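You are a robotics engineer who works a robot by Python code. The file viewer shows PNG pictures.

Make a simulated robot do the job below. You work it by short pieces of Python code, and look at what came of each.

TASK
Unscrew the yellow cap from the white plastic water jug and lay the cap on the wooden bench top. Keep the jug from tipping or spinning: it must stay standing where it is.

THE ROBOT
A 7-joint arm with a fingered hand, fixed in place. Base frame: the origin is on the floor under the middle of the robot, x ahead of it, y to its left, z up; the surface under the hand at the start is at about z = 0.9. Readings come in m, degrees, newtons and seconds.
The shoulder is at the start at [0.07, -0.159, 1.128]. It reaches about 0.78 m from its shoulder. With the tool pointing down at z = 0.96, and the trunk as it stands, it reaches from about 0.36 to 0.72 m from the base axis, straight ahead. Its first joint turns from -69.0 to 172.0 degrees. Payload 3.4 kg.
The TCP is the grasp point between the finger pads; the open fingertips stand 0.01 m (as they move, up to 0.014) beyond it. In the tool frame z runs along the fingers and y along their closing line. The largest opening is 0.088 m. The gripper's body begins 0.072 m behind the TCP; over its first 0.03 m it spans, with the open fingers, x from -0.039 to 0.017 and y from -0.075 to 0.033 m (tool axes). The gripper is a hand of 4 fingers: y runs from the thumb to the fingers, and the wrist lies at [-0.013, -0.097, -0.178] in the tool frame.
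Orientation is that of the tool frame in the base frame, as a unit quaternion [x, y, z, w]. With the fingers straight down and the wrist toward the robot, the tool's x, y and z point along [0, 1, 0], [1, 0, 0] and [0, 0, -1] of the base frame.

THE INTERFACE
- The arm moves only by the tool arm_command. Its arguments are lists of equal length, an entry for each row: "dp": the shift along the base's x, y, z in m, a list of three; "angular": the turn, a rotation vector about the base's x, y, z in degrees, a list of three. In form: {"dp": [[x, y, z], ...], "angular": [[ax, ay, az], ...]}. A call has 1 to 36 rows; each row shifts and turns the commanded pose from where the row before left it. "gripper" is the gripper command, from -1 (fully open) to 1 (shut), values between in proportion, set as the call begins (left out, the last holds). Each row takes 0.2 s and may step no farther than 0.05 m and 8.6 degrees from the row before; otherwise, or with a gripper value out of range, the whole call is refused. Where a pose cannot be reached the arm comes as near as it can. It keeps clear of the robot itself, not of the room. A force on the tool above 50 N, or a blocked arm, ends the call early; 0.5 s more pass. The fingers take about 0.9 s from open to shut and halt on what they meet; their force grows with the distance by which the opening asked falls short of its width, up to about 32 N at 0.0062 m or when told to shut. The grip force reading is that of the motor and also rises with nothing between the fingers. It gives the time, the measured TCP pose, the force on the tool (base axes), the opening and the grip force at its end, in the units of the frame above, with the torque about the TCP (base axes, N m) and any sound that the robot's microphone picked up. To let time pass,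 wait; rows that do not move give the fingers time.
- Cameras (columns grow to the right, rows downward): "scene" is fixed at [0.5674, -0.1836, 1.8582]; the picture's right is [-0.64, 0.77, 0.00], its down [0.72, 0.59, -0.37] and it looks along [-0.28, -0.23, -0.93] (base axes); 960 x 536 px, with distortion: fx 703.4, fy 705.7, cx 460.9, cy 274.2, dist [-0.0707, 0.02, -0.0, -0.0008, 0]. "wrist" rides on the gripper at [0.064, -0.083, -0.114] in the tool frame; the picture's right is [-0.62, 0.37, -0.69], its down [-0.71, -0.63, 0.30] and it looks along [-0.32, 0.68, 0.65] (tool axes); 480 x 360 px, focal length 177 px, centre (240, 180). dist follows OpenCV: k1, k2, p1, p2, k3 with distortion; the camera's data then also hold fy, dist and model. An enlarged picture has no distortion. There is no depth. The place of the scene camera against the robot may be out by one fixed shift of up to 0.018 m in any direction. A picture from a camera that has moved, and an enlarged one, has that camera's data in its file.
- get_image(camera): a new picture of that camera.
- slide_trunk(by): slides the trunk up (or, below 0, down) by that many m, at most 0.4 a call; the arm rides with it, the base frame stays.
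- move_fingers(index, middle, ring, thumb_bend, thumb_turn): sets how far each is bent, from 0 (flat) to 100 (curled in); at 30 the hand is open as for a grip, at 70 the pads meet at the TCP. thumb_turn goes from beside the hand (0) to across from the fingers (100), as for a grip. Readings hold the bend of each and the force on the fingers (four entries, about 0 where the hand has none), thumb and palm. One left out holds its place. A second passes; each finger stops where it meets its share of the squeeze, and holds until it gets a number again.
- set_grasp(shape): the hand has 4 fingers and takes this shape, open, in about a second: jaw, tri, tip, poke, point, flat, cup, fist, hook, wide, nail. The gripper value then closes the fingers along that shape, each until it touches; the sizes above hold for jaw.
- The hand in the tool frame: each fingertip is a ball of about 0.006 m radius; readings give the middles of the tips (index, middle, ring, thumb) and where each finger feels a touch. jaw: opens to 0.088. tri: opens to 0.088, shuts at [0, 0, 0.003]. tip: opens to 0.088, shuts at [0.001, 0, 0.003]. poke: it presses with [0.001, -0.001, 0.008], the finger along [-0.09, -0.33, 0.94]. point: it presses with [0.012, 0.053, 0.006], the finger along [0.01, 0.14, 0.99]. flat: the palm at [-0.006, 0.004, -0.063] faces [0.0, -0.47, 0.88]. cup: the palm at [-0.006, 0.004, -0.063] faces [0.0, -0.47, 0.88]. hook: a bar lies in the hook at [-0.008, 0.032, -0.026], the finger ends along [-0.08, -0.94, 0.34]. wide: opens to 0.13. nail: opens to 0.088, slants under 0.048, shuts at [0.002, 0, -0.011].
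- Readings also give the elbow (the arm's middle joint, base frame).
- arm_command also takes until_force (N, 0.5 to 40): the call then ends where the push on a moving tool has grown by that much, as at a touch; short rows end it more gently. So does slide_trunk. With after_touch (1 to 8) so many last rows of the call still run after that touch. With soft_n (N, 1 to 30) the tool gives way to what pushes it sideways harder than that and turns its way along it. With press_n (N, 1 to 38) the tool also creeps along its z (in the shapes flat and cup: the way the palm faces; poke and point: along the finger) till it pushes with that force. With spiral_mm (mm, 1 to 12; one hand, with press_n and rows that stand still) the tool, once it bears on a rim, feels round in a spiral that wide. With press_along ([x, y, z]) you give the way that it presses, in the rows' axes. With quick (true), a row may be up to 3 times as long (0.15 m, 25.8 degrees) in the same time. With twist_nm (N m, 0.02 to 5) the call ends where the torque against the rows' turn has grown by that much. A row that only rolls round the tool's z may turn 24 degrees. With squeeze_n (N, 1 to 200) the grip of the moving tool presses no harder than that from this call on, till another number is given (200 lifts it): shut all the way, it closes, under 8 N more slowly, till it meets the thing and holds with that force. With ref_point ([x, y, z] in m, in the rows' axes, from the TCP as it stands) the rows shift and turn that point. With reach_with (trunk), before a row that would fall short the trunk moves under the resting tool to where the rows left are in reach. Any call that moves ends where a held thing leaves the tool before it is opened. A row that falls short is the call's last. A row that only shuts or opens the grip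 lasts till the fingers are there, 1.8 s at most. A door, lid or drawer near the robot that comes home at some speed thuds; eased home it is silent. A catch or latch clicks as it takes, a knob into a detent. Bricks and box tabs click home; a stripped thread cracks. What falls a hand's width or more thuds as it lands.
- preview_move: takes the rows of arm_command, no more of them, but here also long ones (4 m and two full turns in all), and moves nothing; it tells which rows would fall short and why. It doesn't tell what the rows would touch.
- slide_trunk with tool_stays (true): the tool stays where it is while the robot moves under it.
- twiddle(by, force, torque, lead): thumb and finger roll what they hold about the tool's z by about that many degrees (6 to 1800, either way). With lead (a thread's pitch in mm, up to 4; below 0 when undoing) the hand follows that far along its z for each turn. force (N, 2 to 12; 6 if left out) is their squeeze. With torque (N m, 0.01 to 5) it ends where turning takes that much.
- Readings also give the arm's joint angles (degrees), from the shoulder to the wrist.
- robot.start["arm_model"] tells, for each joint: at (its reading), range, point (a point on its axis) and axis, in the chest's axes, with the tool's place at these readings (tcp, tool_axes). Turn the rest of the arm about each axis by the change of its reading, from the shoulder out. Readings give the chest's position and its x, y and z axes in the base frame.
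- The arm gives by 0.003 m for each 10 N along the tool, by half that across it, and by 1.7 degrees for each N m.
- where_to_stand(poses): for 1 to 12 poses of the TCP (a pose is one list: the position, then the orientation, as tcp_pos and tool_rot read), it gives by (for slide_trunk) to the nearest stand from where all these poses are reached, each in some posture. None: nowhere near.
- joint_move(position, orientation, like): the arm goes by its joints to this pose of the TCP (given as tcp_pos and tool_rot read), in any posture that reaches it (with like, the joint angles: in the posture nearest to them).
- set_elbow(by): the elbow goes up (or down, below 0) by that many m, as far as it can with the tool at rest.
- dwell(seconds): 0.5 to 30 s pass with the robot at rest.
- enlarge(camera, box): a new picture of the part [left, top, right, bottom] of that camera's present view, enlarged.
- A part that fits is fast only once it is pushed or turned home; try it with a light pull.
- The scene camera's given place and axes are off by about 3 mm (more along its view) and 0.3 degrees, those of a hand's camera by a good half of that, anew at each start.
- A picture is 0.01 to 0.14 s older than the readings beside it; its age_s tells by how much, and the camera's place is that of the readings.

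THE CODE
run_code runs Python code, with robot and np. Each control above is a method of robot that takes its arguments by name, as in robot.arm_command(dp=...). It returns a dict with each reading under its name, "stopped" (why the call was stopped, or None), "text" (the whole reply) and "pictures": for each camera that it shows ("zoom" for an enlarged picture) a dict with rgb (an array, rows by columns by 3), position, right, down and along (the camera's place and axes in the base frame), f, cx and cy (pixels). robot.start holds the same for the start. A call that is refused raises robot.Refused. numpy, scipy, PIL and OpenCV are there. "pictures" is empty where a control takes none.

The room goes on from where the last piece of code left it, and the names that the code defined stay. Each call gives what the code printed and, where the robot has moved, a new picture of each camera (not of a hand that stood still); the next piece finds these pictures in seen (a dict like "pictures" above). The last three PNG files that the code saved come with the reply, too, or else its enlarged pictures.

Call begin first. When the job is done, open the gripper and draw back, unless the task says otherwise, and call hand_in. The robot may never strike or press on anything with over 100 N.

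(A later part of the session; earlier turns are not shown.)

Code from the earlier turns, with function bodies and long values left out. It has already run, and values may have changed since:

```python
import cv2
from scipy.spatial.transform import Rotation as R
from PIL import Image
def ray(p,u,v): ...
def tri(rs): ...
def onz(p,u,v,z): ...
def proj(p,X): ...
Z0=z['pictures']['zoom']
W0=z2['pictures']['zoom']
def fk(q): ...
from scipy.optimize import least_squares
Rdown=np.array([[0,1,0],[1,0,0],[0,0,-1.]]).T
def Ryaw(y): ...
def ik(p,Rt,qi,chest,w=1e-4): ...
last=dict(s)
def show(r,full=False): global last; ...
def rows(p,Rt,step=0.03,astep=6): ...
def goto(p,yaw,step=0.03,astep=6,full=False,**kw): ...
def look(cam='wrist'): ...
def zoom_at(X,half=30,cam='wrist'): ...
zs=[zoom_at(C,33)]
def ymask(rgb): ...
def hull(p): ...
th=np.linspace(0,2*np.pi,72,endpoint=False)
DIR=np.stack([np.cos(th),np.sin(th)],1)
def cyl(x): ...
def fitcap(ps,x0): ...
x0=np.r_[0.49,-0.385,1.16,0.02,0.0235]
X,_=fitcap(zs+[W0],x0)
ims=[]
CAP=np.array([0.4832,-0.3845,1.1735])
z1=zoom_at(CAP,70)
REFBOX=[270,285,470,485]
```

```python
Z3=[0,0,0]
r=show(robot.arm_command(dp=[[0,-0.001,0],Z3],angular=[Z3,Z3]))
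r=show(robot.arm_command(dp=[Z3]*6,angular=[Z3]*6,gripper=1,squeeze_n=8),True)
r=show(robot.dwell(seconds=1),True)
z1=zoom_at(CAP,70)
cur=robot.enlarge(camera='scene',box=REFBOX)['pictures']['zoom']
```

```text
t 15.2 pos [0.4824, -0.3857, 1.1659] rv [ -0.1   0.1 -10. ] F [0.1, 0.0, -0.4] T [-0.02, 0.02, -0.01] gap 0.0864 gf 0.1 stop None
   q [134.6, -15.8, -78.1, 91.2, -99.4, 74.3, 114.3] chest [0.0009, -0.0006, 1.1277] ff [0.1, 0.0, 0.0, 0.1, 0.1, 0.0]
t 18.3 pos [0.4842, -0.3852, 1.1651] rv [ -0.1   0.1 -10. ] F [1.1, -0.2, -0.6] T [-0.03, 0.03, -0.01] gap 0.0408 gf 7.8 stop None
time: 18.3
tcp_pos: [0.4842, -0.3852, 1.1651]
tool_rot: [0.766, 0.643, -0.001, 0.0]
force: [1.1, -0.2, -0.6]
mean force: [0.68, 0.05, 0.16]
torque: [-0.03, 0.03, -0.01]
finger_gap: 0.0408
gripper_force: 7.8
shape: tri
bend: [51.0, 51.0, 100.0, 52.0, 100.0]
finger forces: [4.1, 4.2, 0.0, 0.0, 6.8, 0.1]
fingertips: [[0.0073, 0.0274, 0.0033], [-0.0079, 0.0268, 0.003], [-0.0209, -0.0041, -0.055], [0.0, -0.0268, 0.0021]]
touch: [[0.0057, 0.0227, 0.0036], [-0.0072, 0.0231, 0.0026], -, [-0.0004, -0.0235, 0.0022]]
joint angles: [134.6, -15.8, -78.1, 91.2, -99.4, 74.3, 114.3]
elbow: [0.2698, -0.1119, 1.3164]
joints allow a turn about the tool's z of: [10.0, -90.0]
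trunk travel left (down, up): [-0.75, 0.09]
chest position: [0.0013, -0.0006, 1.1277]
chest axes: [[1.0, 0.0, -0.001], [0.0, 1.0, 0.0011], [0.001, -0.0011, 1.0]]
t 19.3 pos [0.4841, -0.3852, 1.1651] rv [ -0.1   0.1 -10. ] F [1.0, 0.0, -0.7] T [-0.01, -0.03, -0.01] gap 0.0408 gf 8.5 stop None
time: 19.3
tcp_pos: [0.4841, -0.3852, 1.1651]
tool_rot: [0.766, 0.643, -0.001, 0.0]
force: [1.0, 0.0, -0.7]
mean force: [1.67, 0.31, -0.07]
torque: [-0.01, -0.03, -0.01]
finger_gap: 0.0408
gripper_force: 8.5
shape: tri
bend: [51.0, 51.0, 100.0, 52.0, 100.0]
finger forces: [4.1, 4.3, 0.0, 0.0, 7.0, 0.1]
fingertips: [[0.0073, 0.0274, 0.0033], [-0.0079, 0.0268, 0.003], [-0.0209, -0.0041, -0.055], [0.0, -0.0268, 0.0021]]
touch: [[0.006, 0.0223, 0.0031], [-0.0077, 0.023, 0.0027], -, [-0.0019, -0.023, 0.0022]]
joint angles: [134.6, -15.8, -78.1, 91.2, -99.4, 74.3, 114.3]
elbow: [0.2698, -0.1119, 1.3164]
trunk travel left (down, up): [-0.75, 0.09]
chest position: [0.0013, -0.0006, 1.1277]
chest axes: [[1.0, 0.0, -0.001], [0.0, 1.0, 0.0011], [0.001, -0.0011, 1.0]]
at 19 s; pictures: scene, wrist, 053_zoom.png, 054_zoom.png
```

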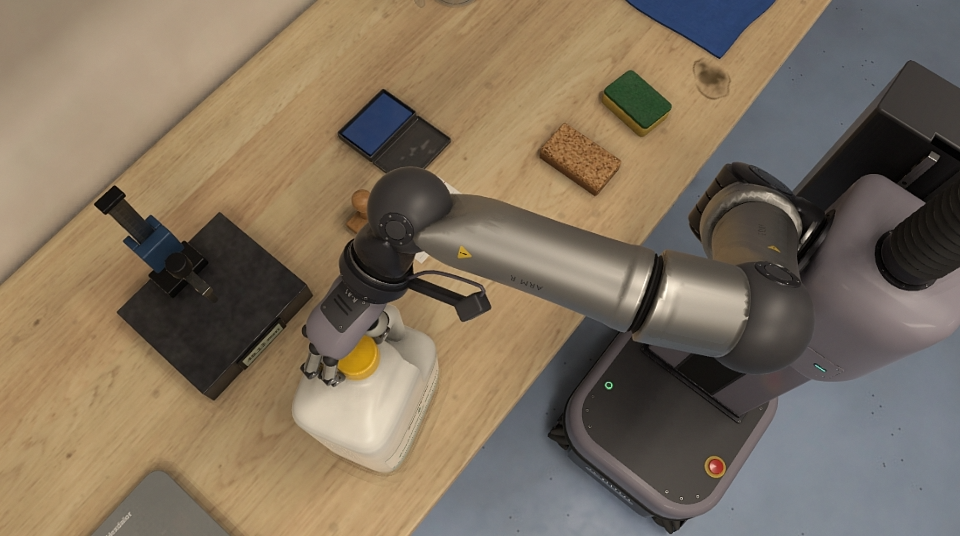

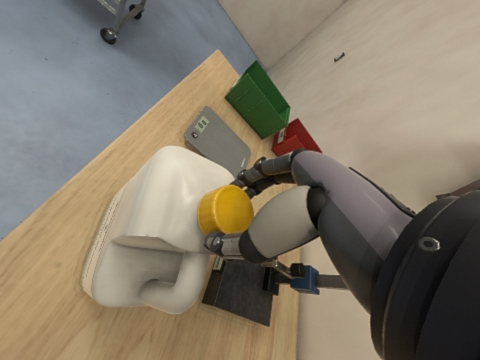

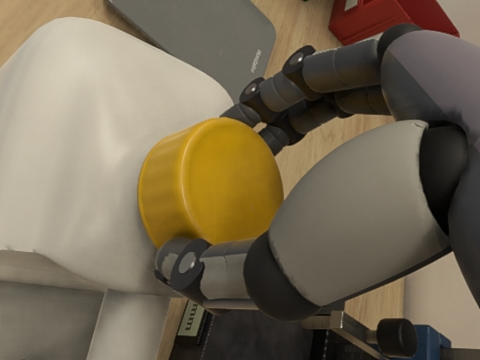

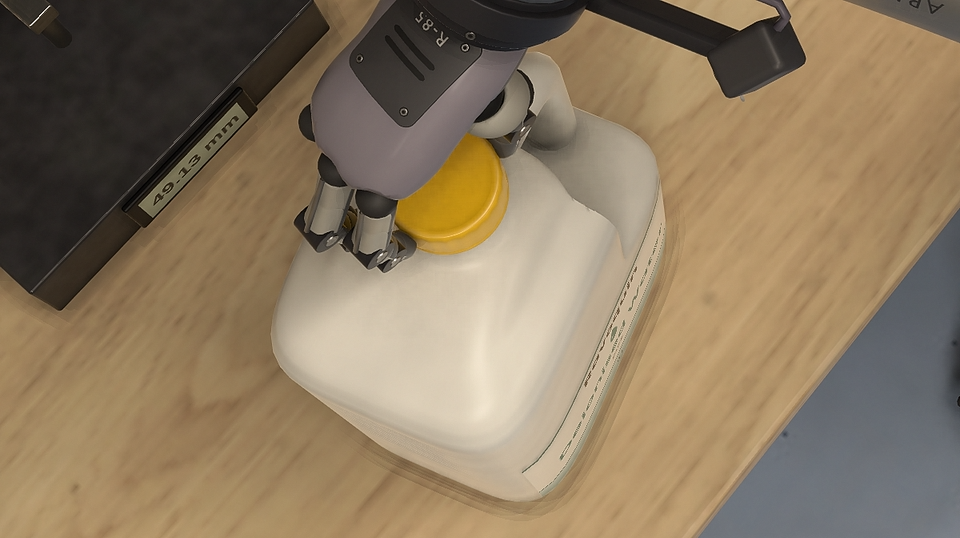

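```python
def gray(p): return cv2.GaussianBlur(cv2.cvtColor(np.ascontiguousarray(p['rgb']),cv2.COLOR_RGB2GRAY),(0,0),1).astype(np.float32)
G0=gray(Z0)
def track(p=None):
    if p is None: p=robot.enlarge(camera='scene',box=REFBOX)['pictures']['zoom']
    g=gray(p);out=[]
    for (u,v,h) in [(540,480,22),(590,372,22),(612,232,22),(285,350,22)]:
        t=G0[v-h:v+h,u-h:u+h];m=36
        sub=g[max(0,v-h-m):v+h+m,u-h-m:u+h+m]
        res=cv2.matchTemplate(sub,t,cv2.TM_CCOEFF_NORMED);_,mx,_,loc=cv2.minMaxLoc(res)
        out.append((loc[0]-m,loc[1]-m,round(mx,2)))
    print('   jug px shifts',out);return p
def short(r):
    global last
    last=r
    Rm=R.from_quat(r['tool_rot']).as_matrix();rv=R.from_matrix(Rm@Rdown.T).as_rotvec(degrees=True)
    print('pos',r['tcp_pos'],'rv',np.round(rv,1),'F',r.get('mean force',r['force']),'T',r['torque'],'gap',r['finger_gap'],'gf',r['gripper_force'],r['finger forces'],r['stopped'],r.get('sound',''))
    return r
r=short(robot.arm_command(dp=[Z3]*5,angular=[Z3]*5,gripper=1,squeeze_n=200));track()
print(r['text'])
for i in range(3):
    r=short(robot.arm_command(dp=[Z3]*4,angular=[[0,0,1]]*2+[Z3]*2));track()
print(r['text'])
```

```text
pos [0.4834, -0.3855, 1.1651] rv [ -0.1   0.1 -10. ] F [1.02, 0.72, 0.17] T [-0.01, 0.02, 0.03] gap 0.033 gf 31.8 [15.6, 15.8, 0.1, 0.0, 30.2, 0.0] None 
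   jug px shifts [(0, 0, 0.99), (0, 0, 1.0), (0, 0, 0.98), (0, 0, 1.0)]
time: 20.8
tcp_pos: [0.4834, -0.3855, 1.1651]
tool_rot: [0.766, 0.643, -0.001, 0.0]
force: [0.8, 2.2, 0.1]
mean force: [1.02, 0.72, 0.17]
torque: [-0.01, 0.02, 0.03]
finger_gap: 0.033
gripper_force: 31.8
shape: tri
bend: [52.0, 52.0, 100.0, 55.0, 100.0]
finger forces: [15.6, 15.8, 0.1, 0.0, 30.2, 0.0]
fingertips: [[0.0069, 0.0253, 0.003], [-0.0073, 0.026, 0.0029], [-0.0207, -0.0028, -0.0555], [0.0007, -0.0256, 0.0029]]
touch: [[0.0059, 0.0228, 0.003], [-0.0075, 0.0237, 0.0037], -, [0.0005, -0.0225, 0.0016]]
joint angles: [134.6, -15.8, -78.0, 91.2, -99.4, 74.3, 114.3]
elbow: [0.2709, -0.1096, 1.3207]
joints allow a turn about the tool's z of: [10.0, -90.0]
trunk travel left (down, up): [-0.75, 0.09]
chest position: [0.0011, -0.0003, 1.1276]
chest axes: [[1.0, 0.0, -0.0009], [0.0, 1.0, 0.0008], [0.0009, -0.0008, 1.0]]
pos [0.4834, -0.386, 1.1651] rv [ 0.1  0.1 -8.2] F [1.43, 2.26, 0.39] T [0.01, -0.05, -0.11] gap 0.0327 gf 31.8 [16.1, 15.2, 0.0, 0.0, 30.7, 0.0] None 
   jug px shifts [(0, 0, 0.99), (0, 0, 0.99), (0, 0, 0.98), (0, 0, 1.0)]
pos [0.4836, -0.386, 1.1651] rv [ 0.   0.2 -6.5] F [1.6, 2.56, -0.21] T [0.03, -0.03, -0.28] gap 0.0326 gf 31.9 [15.4, 15.3, 0.1, 0.0, 31.3, 0.0] None 
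   jug px shifts [(0, 0, 0.99), (0, 0, 0.99), (0, 0, 0.98), (0, 0, 1.0)]
pos [0.4835, -0.386, 1.165] rv [-0.1  0.1 -4.8] F [1.74, 3.12, 0.61] T [0.0, 0.02, -0.41] gap 0.0327 gf 31.6 [16.3, 16.1, 0.0, 0.0, 32.8, 0.0] None 
   jug px shifts [(0, 0, 0.99), (0, 0, 0.99), (0, 0, 0.98), (0, 0, 1.0)]
time: 23.7
tcp_pos: [0.4835, -0.386, 1.165]
tool_rot: [0.736, 0.677, -0.001, 0.0]
force: [1.3, 2.3, -0.3]
mean force: [1.74, 3.12, 0.61]
torque: [0.0, 0.02, -0.41]
finger_gap: 0.0327
gripper_force: 31.6
shape: tri
bend: [52.0, 52.0, 100.0, 55.0, 99.0]
finger forces: [16.3, 16.1, 0.0, 0.0, 32.8, 0.0]
fingertips: [[0.0069, 0.0253, 0.003], [-0.0087, 0.0252, 0.0029], [-0.0207, -0.0028, -0.0555], [0.0032, -0.0251, 0.0022]]
touch: [[0.0066, 0.0227, 0.0022], [-0.0082, 0.0228, 0.0041], -, [0.0018, -0.0235, 0.0018]]
joint angles: [135.5, -13.7, -77.0, 89.7, -99.4, 76.3, 109.6]
elbow: [0.2688, -0.1208, 1.3196]
joints allow a turn about the tool's z of: [10.0, -80.0]
trunk travel left (down, up): [-0.75, 0.09]
chest position: [0.0014, -0.0006, 1.1275]
chest axes: [[1.0, 0.0, -0.0011], [0.0, 1.0, 0.0004], [0.0011, -0.0004, 1.0]]
at 24 s; pictures: scene, wrist, 059_zoom.png, 061_zoom.png, 063_zoom.png
```

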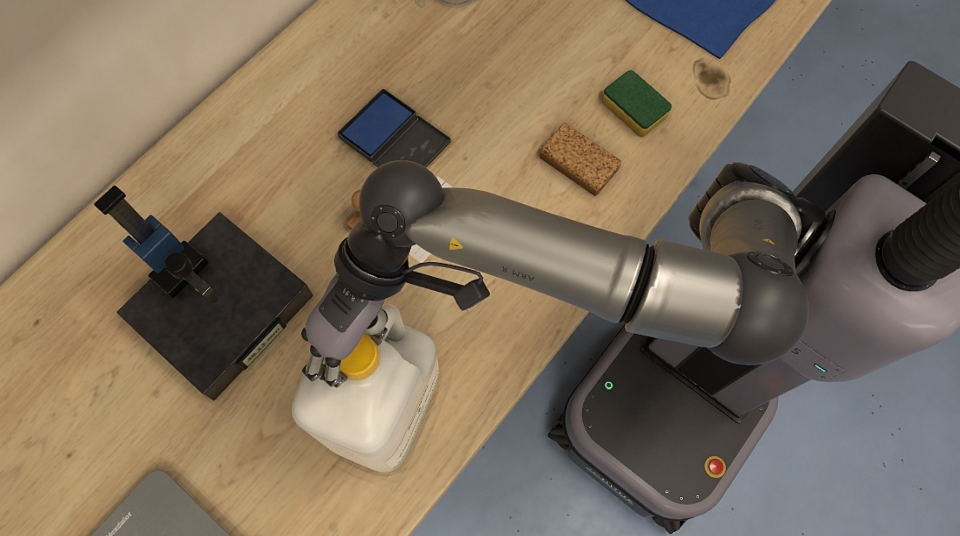

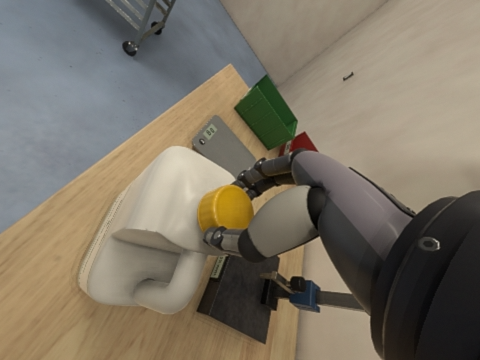

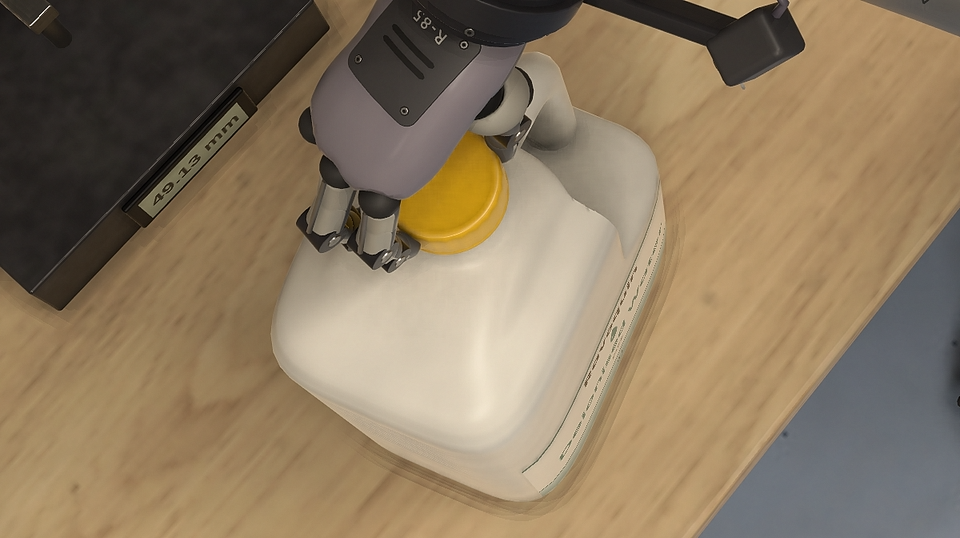

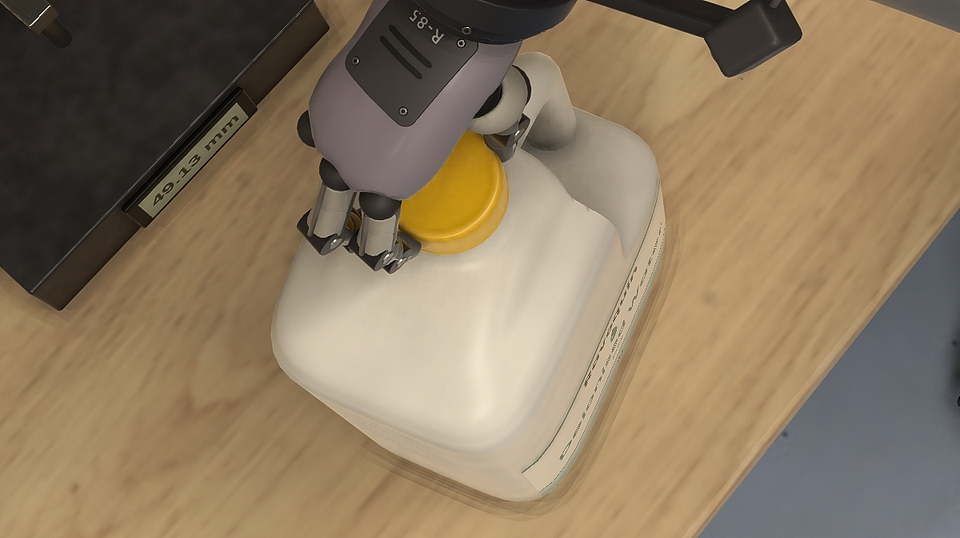

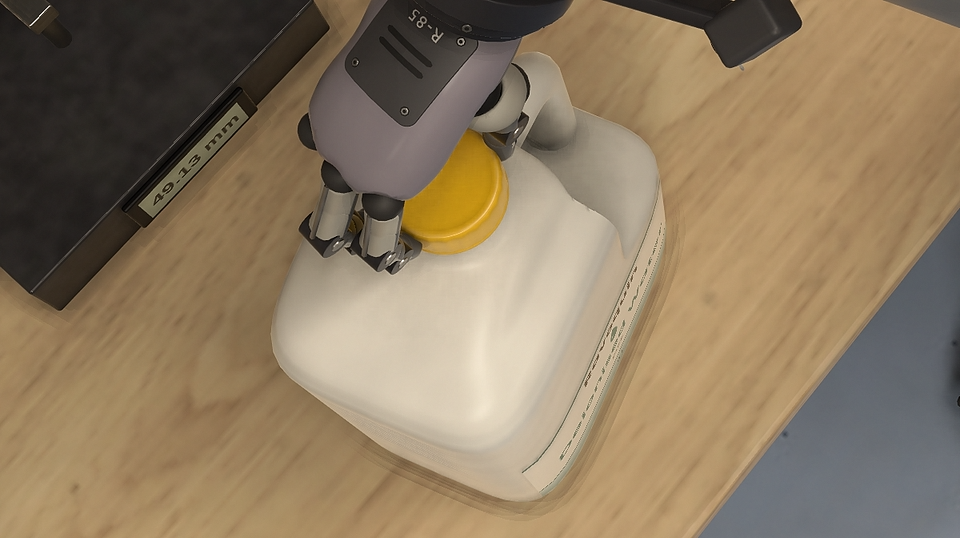

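```python
def track(p=None,pr=True):
    if p is None: p=robot.enlarge(camera='scene',box=REFBOX)['pictures']['zoom']
    g=gray(p);out=[]
    for (u,v,h) in [(540,480,22),(590,372,22),(612,232,22),(285,350,22)]:
        t=G0[v-h:v+h,u-h:u+h];m=36
        sub=g[max(0,v-h-m):v+h+m,u-h-m:u+h+m]
        res=cv2.matchTemplate(sub,t,cv2.TM_CCOEFF_NORMED);_,mx,_,loc=cv2.minMaxLoc(res)
        out.append((loc[0]-m,loc[1]-m,round(mx,2)))
    if pr: print('   jug px shifts',out)
    g_=[np.hypot(a,b) for a,b,c in out[:3] if c>0.85]
    return max(g_) if g_ else 99
for i in range(8):
    r=short(robot.arm_command(dp=[Z3]*4,angular=[[0,0,1]]*2+[Z3]*2))
    if track()>3 or r['stopped']: break
print(r['text'])
```

```text
pos [0.4835, -0.3861, 1.165] rv [-0.1  0.1 -3.2] F [1.66, 2.97, 0.23] T [-0.01, 0.02, -0.53] gap 0.0327 gf 32.3 [16.4, 16.9, 0.1, 0.0, 33.7, 0.0] None 
   jug px shifts [(0, 0, 0.99), (0, 0, 0.99), (0, 0, 0.98), (0, 0, 1.0)]
pos [0.4828, -0.3857, 1.1654] rv [-0.2 -0.2 -1.1] F [-0.19, 3.08, -0.37] T [-0.01, -0.02, -0.52] gap 0.0321 gf 32.1 [13.8, 18.5, 0.0, 0.0, 34.7, 0.0] None 
   jug px shifts [(8, -7, 0.95), (4, -14, 0.81), (-2, -16, 0.97), (5, 3, 0.99)]
time: 25.7
tcp_pos: [0.4828, -0.3857, 1.1654]
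tool_rot: [0.714, 0.7, 0.0, 0.002]
force: [-0.7, 2.7, 0.7]
mean force: [-0.19, 3.08, -0.37]
torque: [-0.01, -0.02, -0.52]
finger_gap: 0.0321
gripper_force: 32.1
shape: tri
bend: [52.0, 52.0, 100.0, 55.0, 100.0]
finger forces: [13.8, 18.5, 0.0, 0.0, 34.7, 0.0]
fingertips: [[0.0074, 0.0243, 0.0026], [-0.0081, 0.0261, 0.0029], [-0.0207, -0.0028, -0.0555], [-0.0031, -0.0252, 0.0017]]
touch: [[0.0073, 0.0218, 0.0037], [-0.0073, 0.0239, 0.0029], -, [-0.0029, -0.0227, 0.0016]]
joint angles: [136.1, -12.4, -76.2, 88.9, -99.4, 77.7, 106.2]
elbow: [0.2695, -0.1274, 1.3211]
joints allow a turn about the tool's z of: [20.0, -80.0]
trunk travel left (down, up): [-0.75, 0.09]
chest position: [0.0003, -0.0, 1.1269]
chest axes: [[1.0, -0.0001, -0.0005], [0.0001, 1.0, 0.0005], [0.0005, -0.0005, 1.0]]
at 26 s; pictures: scene, wrist, 066_zoom.png, 068_zoom.png
```

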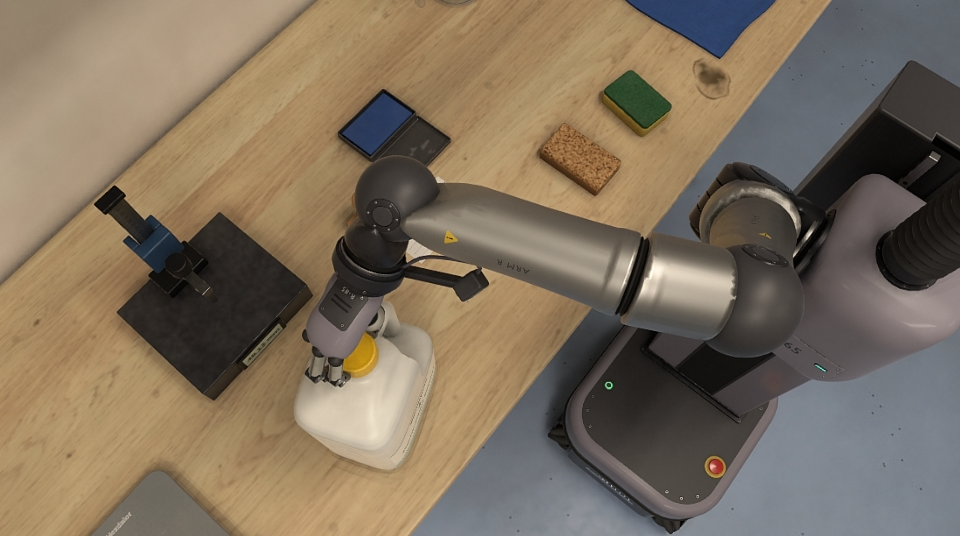

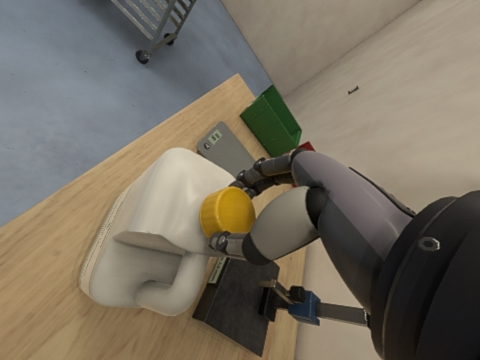

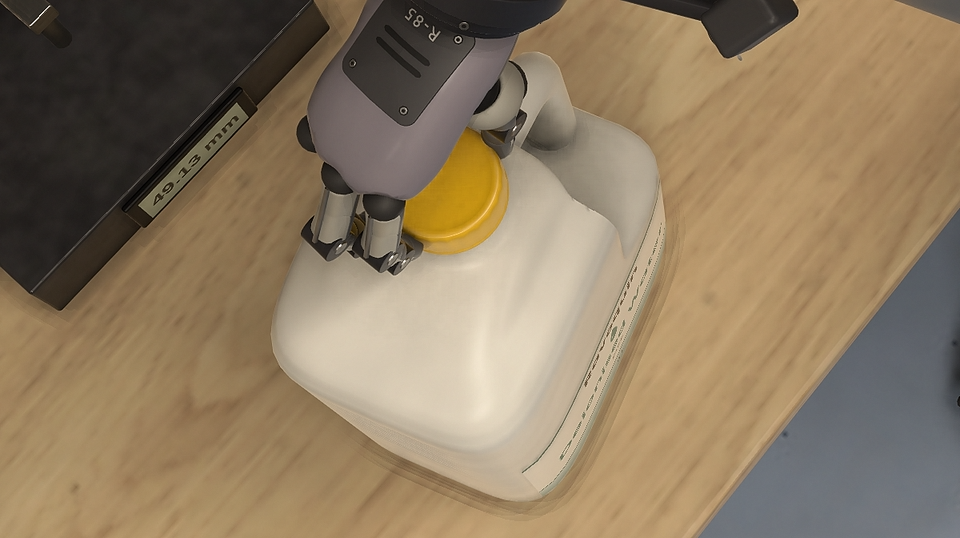

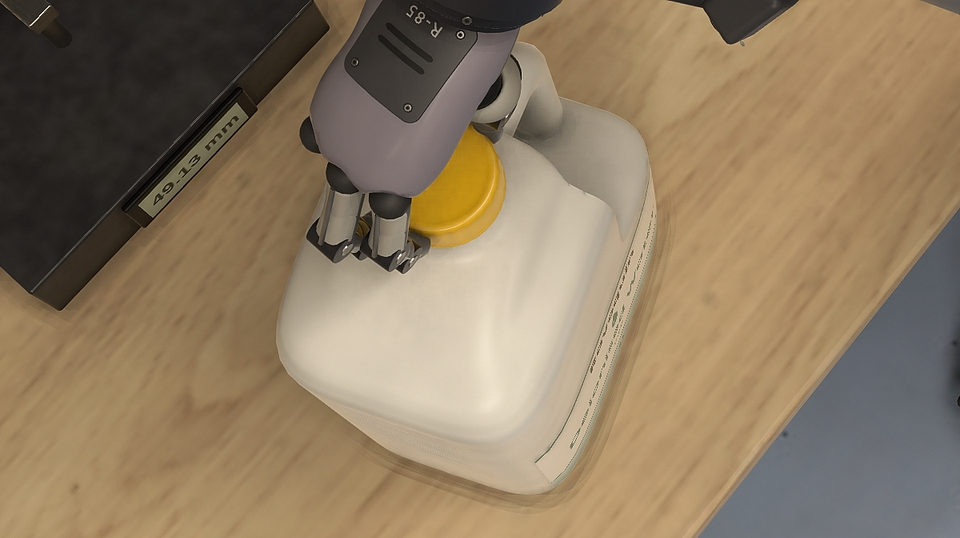

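```python
for i in range(12):
    r=short(robot.arm_command(dp=[Z3]*4,angular=[[0,0,-1]]*2+[Z3]*2))
    print('   tips',r['fingertips'][0],r['fingertips'][1],r['fingertips'][3])
    d=track()
    if d<5 or r['stopped'] or r['torque'][2]>0.5: break
print(r['text'])
```

```text
pos [0.483, -0.3859, 1.1654] rv [-0.3 -0.2 -2.5] F [-0.04, 2.08, -0.13] T [0.01, -0.07, -0.32] gap 0.0315 gf 31.6 [13.3, 17.9, 0.0, 0.0, 32.6, 0.1] None 
   tips [0.0094, 0.0246, 0.0035] [-0.0068, 0.0263, 0.0028] [-0.0031, -0.0252, 0.0017]
   jug px shifts [(8, -7, 0.95), (4, -14, 0.82), (-2, -16, 0.97), (5, 3, 0.99)]
pos [0.4833, -0.3856, 1.1654] rv [-0.3  0.  -4.1] F [0.07, 1.91, -0.11] T [-0.01, -0.05, -0.06] gap 0.0305 gf 31.8 [15.6, 17.3, 0.0, 0.1, 32.2, 0.0] None 
   tips [0.0085, 0.0242, 0.0027] [-0.0068, 0.0263, 0.0028] [-0.0043, -0.0239, 0.0017]
   jug px shifts [(8, -7, 0.95), (4, -14, 0.81), (-2, -16, 0.97), (5, 3, 0.99)]
pos [0.4831, -0.3851, 1.1656] rv [-0.3  0.  -5.8] F [-0.01, 1.79, 0.08] T [0.0, -0.08, 0.14] gap 0.0302 gf 32.1 [15.8, 17.1, 0.0, 0.0, 31.5, 0.1] None 
   tips [0.0085, 0.0242, 0.0027] [-0.0068, 0.0263, 0.0028] [-0.0034, -0.0242, 0.002]
   jug px shifts [(8, -7, 0.95), (4, -14, 0.82), (-2, -16, 0.97), (5, 3, 0.99)]
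pos [0.4831, -0.3849, 1.1655] rv [-0.2  0.1 -7.5] F [1.46, -0.16, 0.14] T [0.02, -0.07, 0.37] gap 0.0302 gf 31.9 [16.7, 17.2, 0.0, 0.1, 30.1, 0.1] None 
   tips [0.0085, 0.0242, 0.0027] [-0.0068, 0.0268, 0.0025] [-0.0034, -0.0242, 0.002]
   jug px shifts [(8, -7, 0.95), (4, -14, 0.82), (-2, -16, 0.97), (5, 3, 0.99)]
pos [0.4833, -0.3848, 1.1656] rv [-0.2  0.1 -9.2] F [1.1, -0.87, -0.38] T [-0.02, -0.02, 0.53] gap 0.0301 gf 32.4 [17.5, 16.2, 0.0, 0.0, 29.0, 0.0] None 
   tips [0.0075, 0.0236, 0.0031] [-0.0068, 0.0258, 0.0031] [-0.0022, -0.0249, 0.0014]
   jug px shifts [(9, -8, 0.95), (4, -14, 0.82), (-3, -16, 0.97), (5, 3, 1.0)]
time: 30.9
tcp_pos: [0.4833, -0.3848, 1.1656]
tool_rot: [0.762, 0.648, -0.002, 0.001]
force: [1.9, -1.4, -0.5]
mean force: [1.1, -0.87, -0.38]
torque: [-0.02, -0.02, 0.53]
finger_gap: 0.0301
gripper_force: 32.4
shape: tri
bend: [53.0, 52.0, 100.0, 60.0, 100.0]
finger forces: [17.5, 16.2, 0.0, 0.0, 29.0, 0.0]
fingertips: [[0.0075, 0.0236, 0.0031], [-0.0068, 0.0258, 0.0031], [-0.0207, -0.0028, -0.0555], [-0.0022, -0.0249, 0.0014]]
touch: [[0.0058, 0.0213, 0.0033], [-0.0072, 0.0241, 0.0028], -, [-0.0031, -0.0226, 0.0016]]
joint angles: [134.8, -15.7, -77.9, 91.3, -99.3, 74.5, 113.5]
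elbow: [0.2702, -0.1106, 1.3174]
joints allow a turn about the tool's z of: [10.0, -90.0]
trunk travel left (down, up): [-0.75, 0.09]
chest position: [0.0011, -0.0016, 1.1272]
chest axes: [[1.0, 0.0, -0.0011], [0.0, 1.0, 0.0016], [0.0011, -0.0016, 1.0]]
at 31 s; pictures: scene, wrist, 075_zoom.png, 077_zoom.png, 079_zoom.png
```

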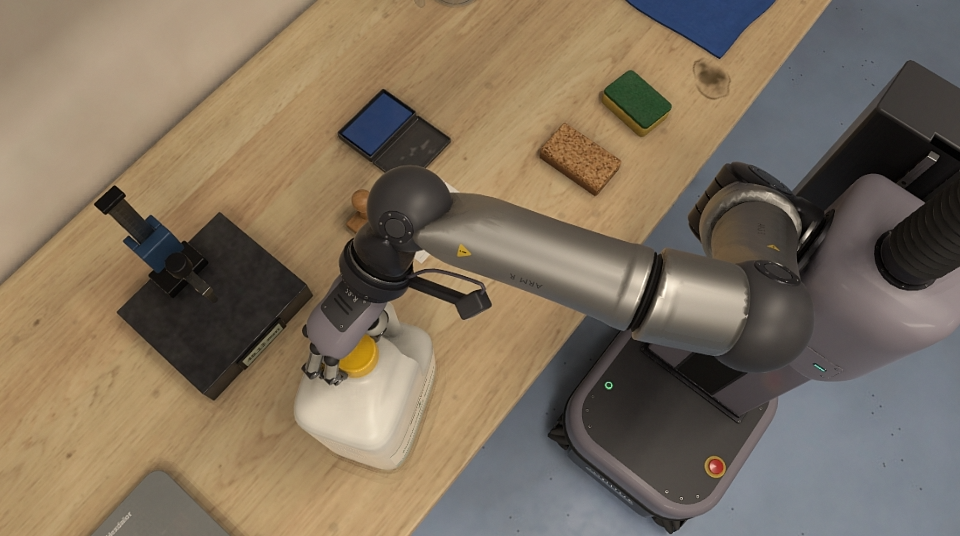

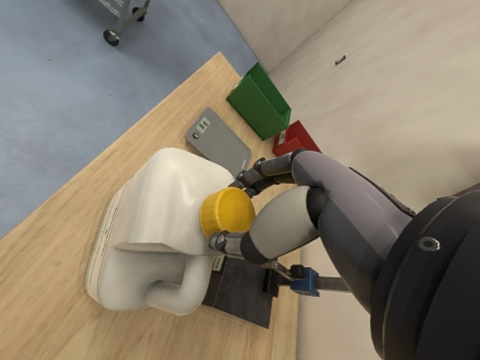

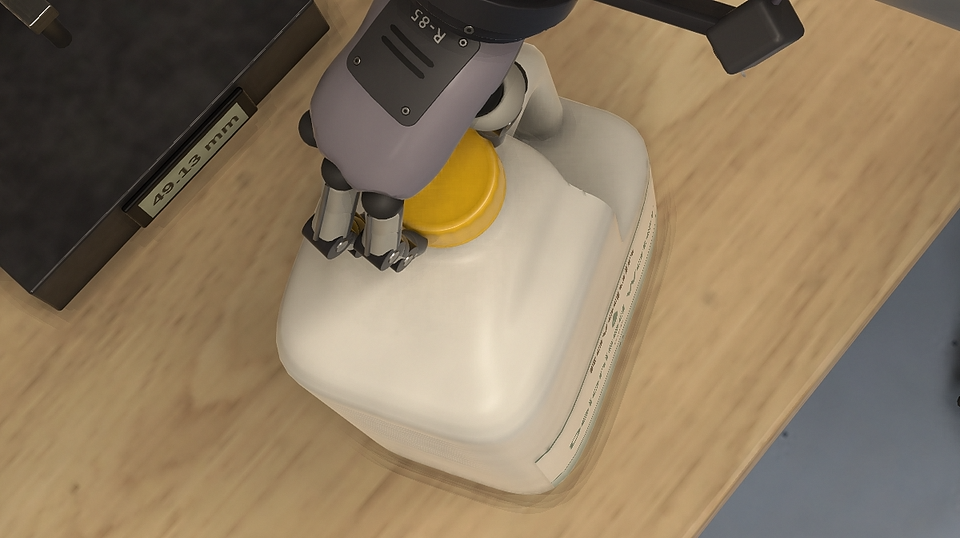

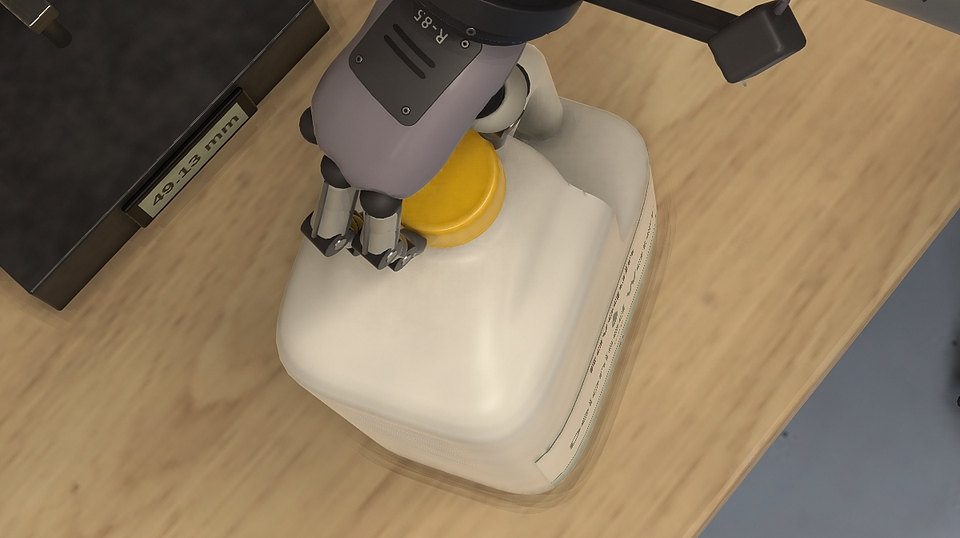

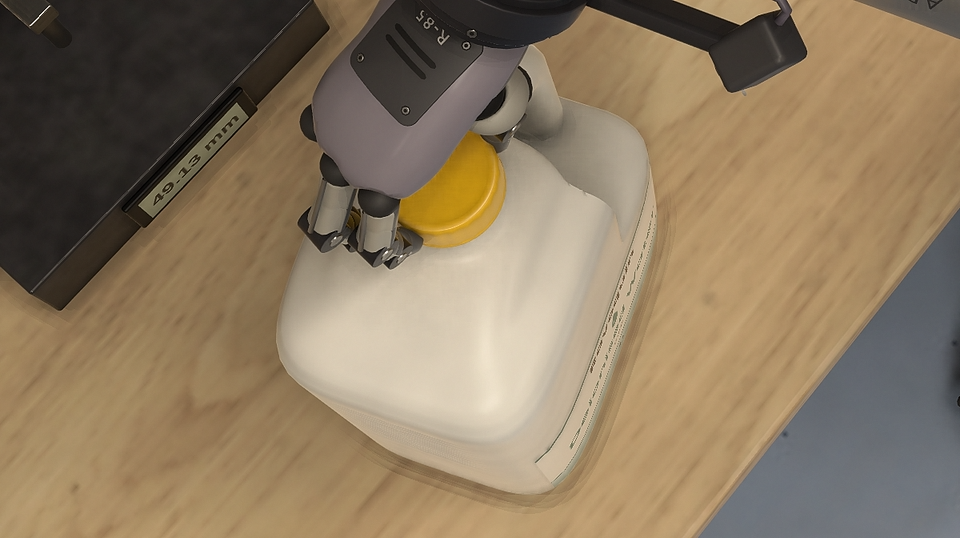

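```python
for i in range(7):
    r=short(robot.arm_command(dp=[Z3]*3,angular=[[0,0,-1]]+[Z3]*2))
    print('   tips',r['fingertips'][0],r['fingertips'][1],r['fingertips'][3])
    d=track()
    if d<6 or r['stopped'] or r['torque'][2]>0.68: break
```

```text
pos [0.4833, -0.3854, 1.1655] rv [-0.2  0.  -9.8] F [1.47, -2.28, -0.04] T [-0.02, 0.01, 0.52] gap 0.0304 gf 32.3 [18.7, 14.9, 0.0, 0.1, 28.6, 0.1] None 
   tips [0.0075, 0.0236, 0.0031] [-0.0068, 0.0258, 0.0031] [-0.0007, -0.0253, 0.0017]
   jug px shifts [(9, -8, 0.95), (4, -14, 0.82), (-3, -16, 0.97), (5, 3, 1.0)]
pos [0.4832, -0.3854, 1.1654] rv [ -0.1  -0.1 -10.9] F [1.9, -2.97, 0.64] T [-0.01, -0.06, 0.52] gap 0.0304 gf 32.2 [19.0, 15.3, 0.0, 0.1, 28.4, 0.0] None 
   tips [0.0066, 0.0249, 0.0027] [-0.0076, 0.0259, 0.0035] [-0.0007, -0.0253, 0.0017]
   jug px shifts [(9, -8, 0.95), (4, -14, 0.82), (-3, -16, 0.97), (5, 2, 1.0)]
pos [0.4826, -0.3849, 1.1655] rv [ -0.2  -0.1 -12.2] F [0.55, -2.52, -0.02] T [0.01, -0.04, 0.47] gap 0.0303 gf 31.7 [18.0, 14.6, 0.1, 0.0, 29.1, 0.0] None 
   tips [0.0066, 0.0249, 0.0027] [-0.0076, 0.0259, 0.0035] [0.0006, -0.0249, 0.0017]
   jug px shifts [(7, -7, 0.97), (4, -11, 0.92), (0, -12, 0.98), (5, 0, 1.0)]
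pos [0.4826, -0.3849, 1.1655] rv [ -0.2  -0.2 -12.8] F [0.11, -2.4, -0.17] T [0.01, -0.03, 0.57] gap 0.0303 gf 32.3 [18.3, 14.8, 0.1, 0.0, 28.6, 0.0] None 
   tips [0.0066, 0.0249, 0.0027] [-0.0076, 0.0259, 0.0035] [0.0006, -0.0249, 0.0017]
   jug px shifts [(6, -7, 0.98), (4, -10, 0.93), (0, -12, 0.97), (5, -1, 1.0)]
pos [0.4827, -0.3846, 1.1655] rv [  0.   -0.2 -13.8] F [0.13, -1.97, -0.17] T [-0.02, -0.03, 0.57] gap 0.0303 gf 31.7 [17.9, 15.4, 0.0, 0.0, 29.1, 0.0] None 
   tips [0.007, 0.0241, 0.0036] [-0.0076, 0.0259, 0.0035] [0.0002, -0.025, 0.0018]
   jug px shifts [(6, -7, 0.98), (4, -10, 0.93), (1, -11, 0.97), (5, -1, 1.0)]
pos [0.4814, -0.3859, 1.166] rv [ -0.2   0.1 -15. ] F [-0.01, -0.82, -0.12] T [0.0, -0.06, 0.67] gap 0.0302 gf 32.2 [18.0, 16.2, 0.1, 0.0, 29.4, 0.1] None 
   tips [0.007, 0.0241, 0.0036] [-0.0069, 0.0262, 0.0028] [0.0002, -0.025, 0.0018]
   jug px shifts [(6, -7, 0.98), (4, -10, 0.93), (1, -11, 0.96), (5, -1, 1.0)]
pos [0.4815, -0.3861, 1.1661] rv [ -0.2   0.  -15.7] F [-0.07, 0.37, -0.06] T [0.01, -0.03, 0.72] gap 0.0301 gf 31.9 [17.8, 16.0, 0.1, 0.0, 29.8, 0.0] None 
   tips [0.007, 0.0241, 0.0036] [-0.0069, 0.0262, 0.0028] [0.0002, -0.025, 0.0018]
   jug px shifts [(6, -7, 0.98), (4, -10, 0.93), (1, -11, 0.95), (5, -1, 1.0)]
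at 36 s; pictures: scene, wrist, 090_zoom.png, 092_zoom.png, 094_zoom.png
```

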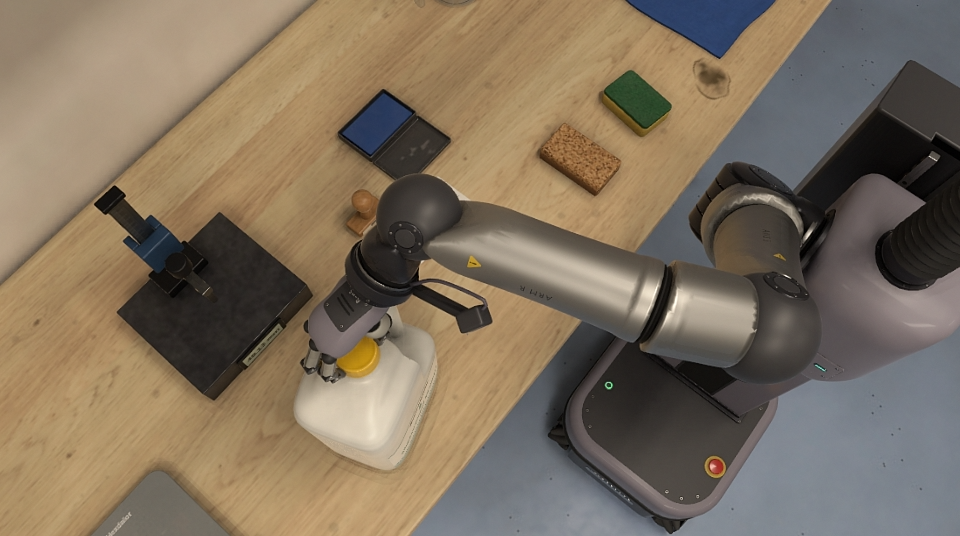

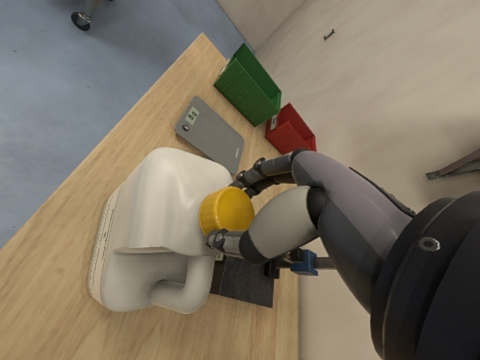

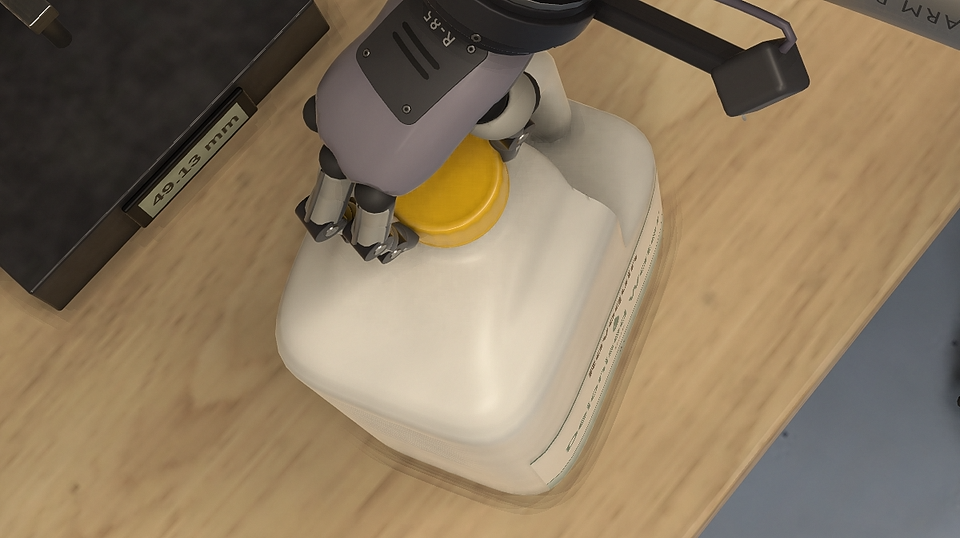

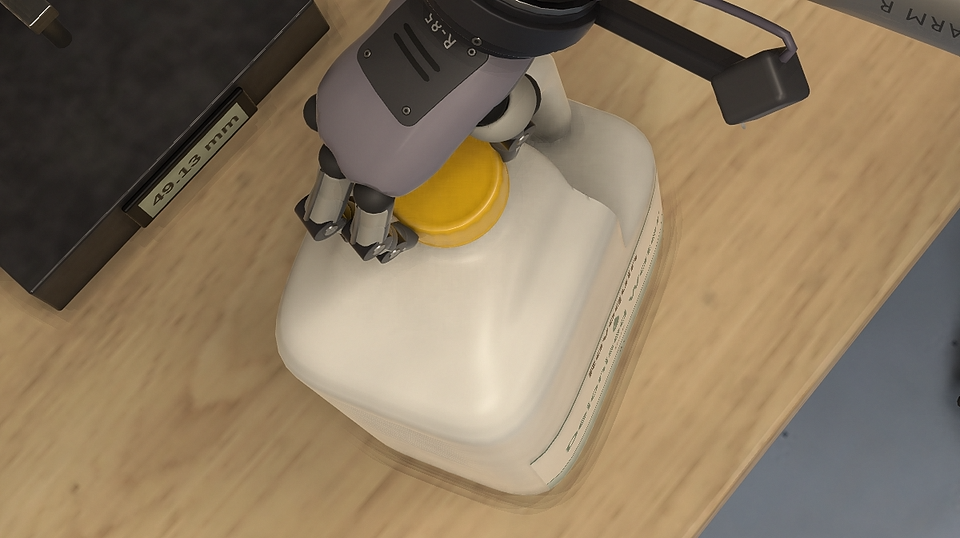

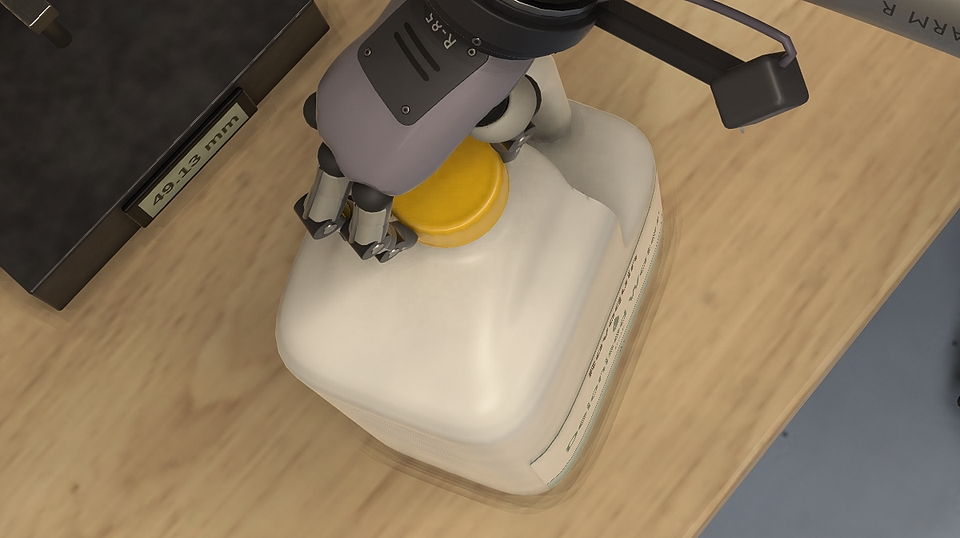

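```python
r=short(robot.arm_command(dp=[Z3]*9,angular=[[0,0,1]]*7+[Z3]*2));track()
r=short(robot.arm_command(dp=[Z3]*5,angular=[Z3]*5,gripper=-0.5));track()
print(r['text'])
z1=zoom_at(CAP,70)
```

```text
pos [0.4825, -0.3858, 1.1645] rv [ 0.   0.  -9.2] F [-0.56, -2.79, 0.26] T [0.0, -0.05, 0.46] gap 0.0304 gf 32.1 [17.3, 14.4, 0.0, 0.1, 28.5, 0.1] None 
   jug px shifts [(6, -7, 0.98), (4, -10, 0.93), (1, -11, 0.98), (5, -1, 1.0)]
pos [0.4813, -0.3857, 1.1645] rv [  0.    0.2 -10.1] F [0.0, -0.5, 0.0] T [-0.01, -0.02, -0.01] gap 0.0682 gf 0.1 [0.0, 0.0, 0.0, 0.0, 0.0, 0.0] None 
   jug px shifts [(6, -7, 0.98), (4, -10, 0.93), (1, -11, 0.98), (5, -1, 1.0)]
time: 40.5
tcp_pos: [0.4813, -0.3857, 1.1645]
tool_rot: [0.767, 0.642, -0.001, -0.001]
force: [0.8, 0.6, 0.6]
mean force: [0.0, -0.5, 0.0]
torque: [-0.01, -0.02, -0.01]
finger_gap: 0.0682
gripper_force: 0.1
shape: tri
bend: [40.0, 39.0, 95.0, 39.0, 99.0]
finger forces: [0.0, 0.0, 0.0, 0.0, 0.0, 0.0]
fingertips: [[0.0066, 0.0389, 0.0043], [-0.0073, 0.0387, 0.0039], [-0.0203, -0.0057, -0.0461], [-0.0006, -0.0398, 0.0029]]
joint angles: [134.6, -15.7, -78.1, 91.2, -99.4, 74.4, 114.4]
elbow: [0.2716, -0.1087, 1.3172]
joints allow a turn about the tool's z of: [10.0, -90.0]
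trunk travel left (down, up): [-0.75, 0.09]
chest position: [0.0002, -0.0015, 1.1267]
chest axes: [[1.0, 0.0, -0.0006], [0.0, 1.0, 0.0011], [0.0006, -0.0011, 1.0]]
at 41 s; pictures: scene, wrist, 097_zoom.png, 099_zoom.png, 101_zoom.png
```

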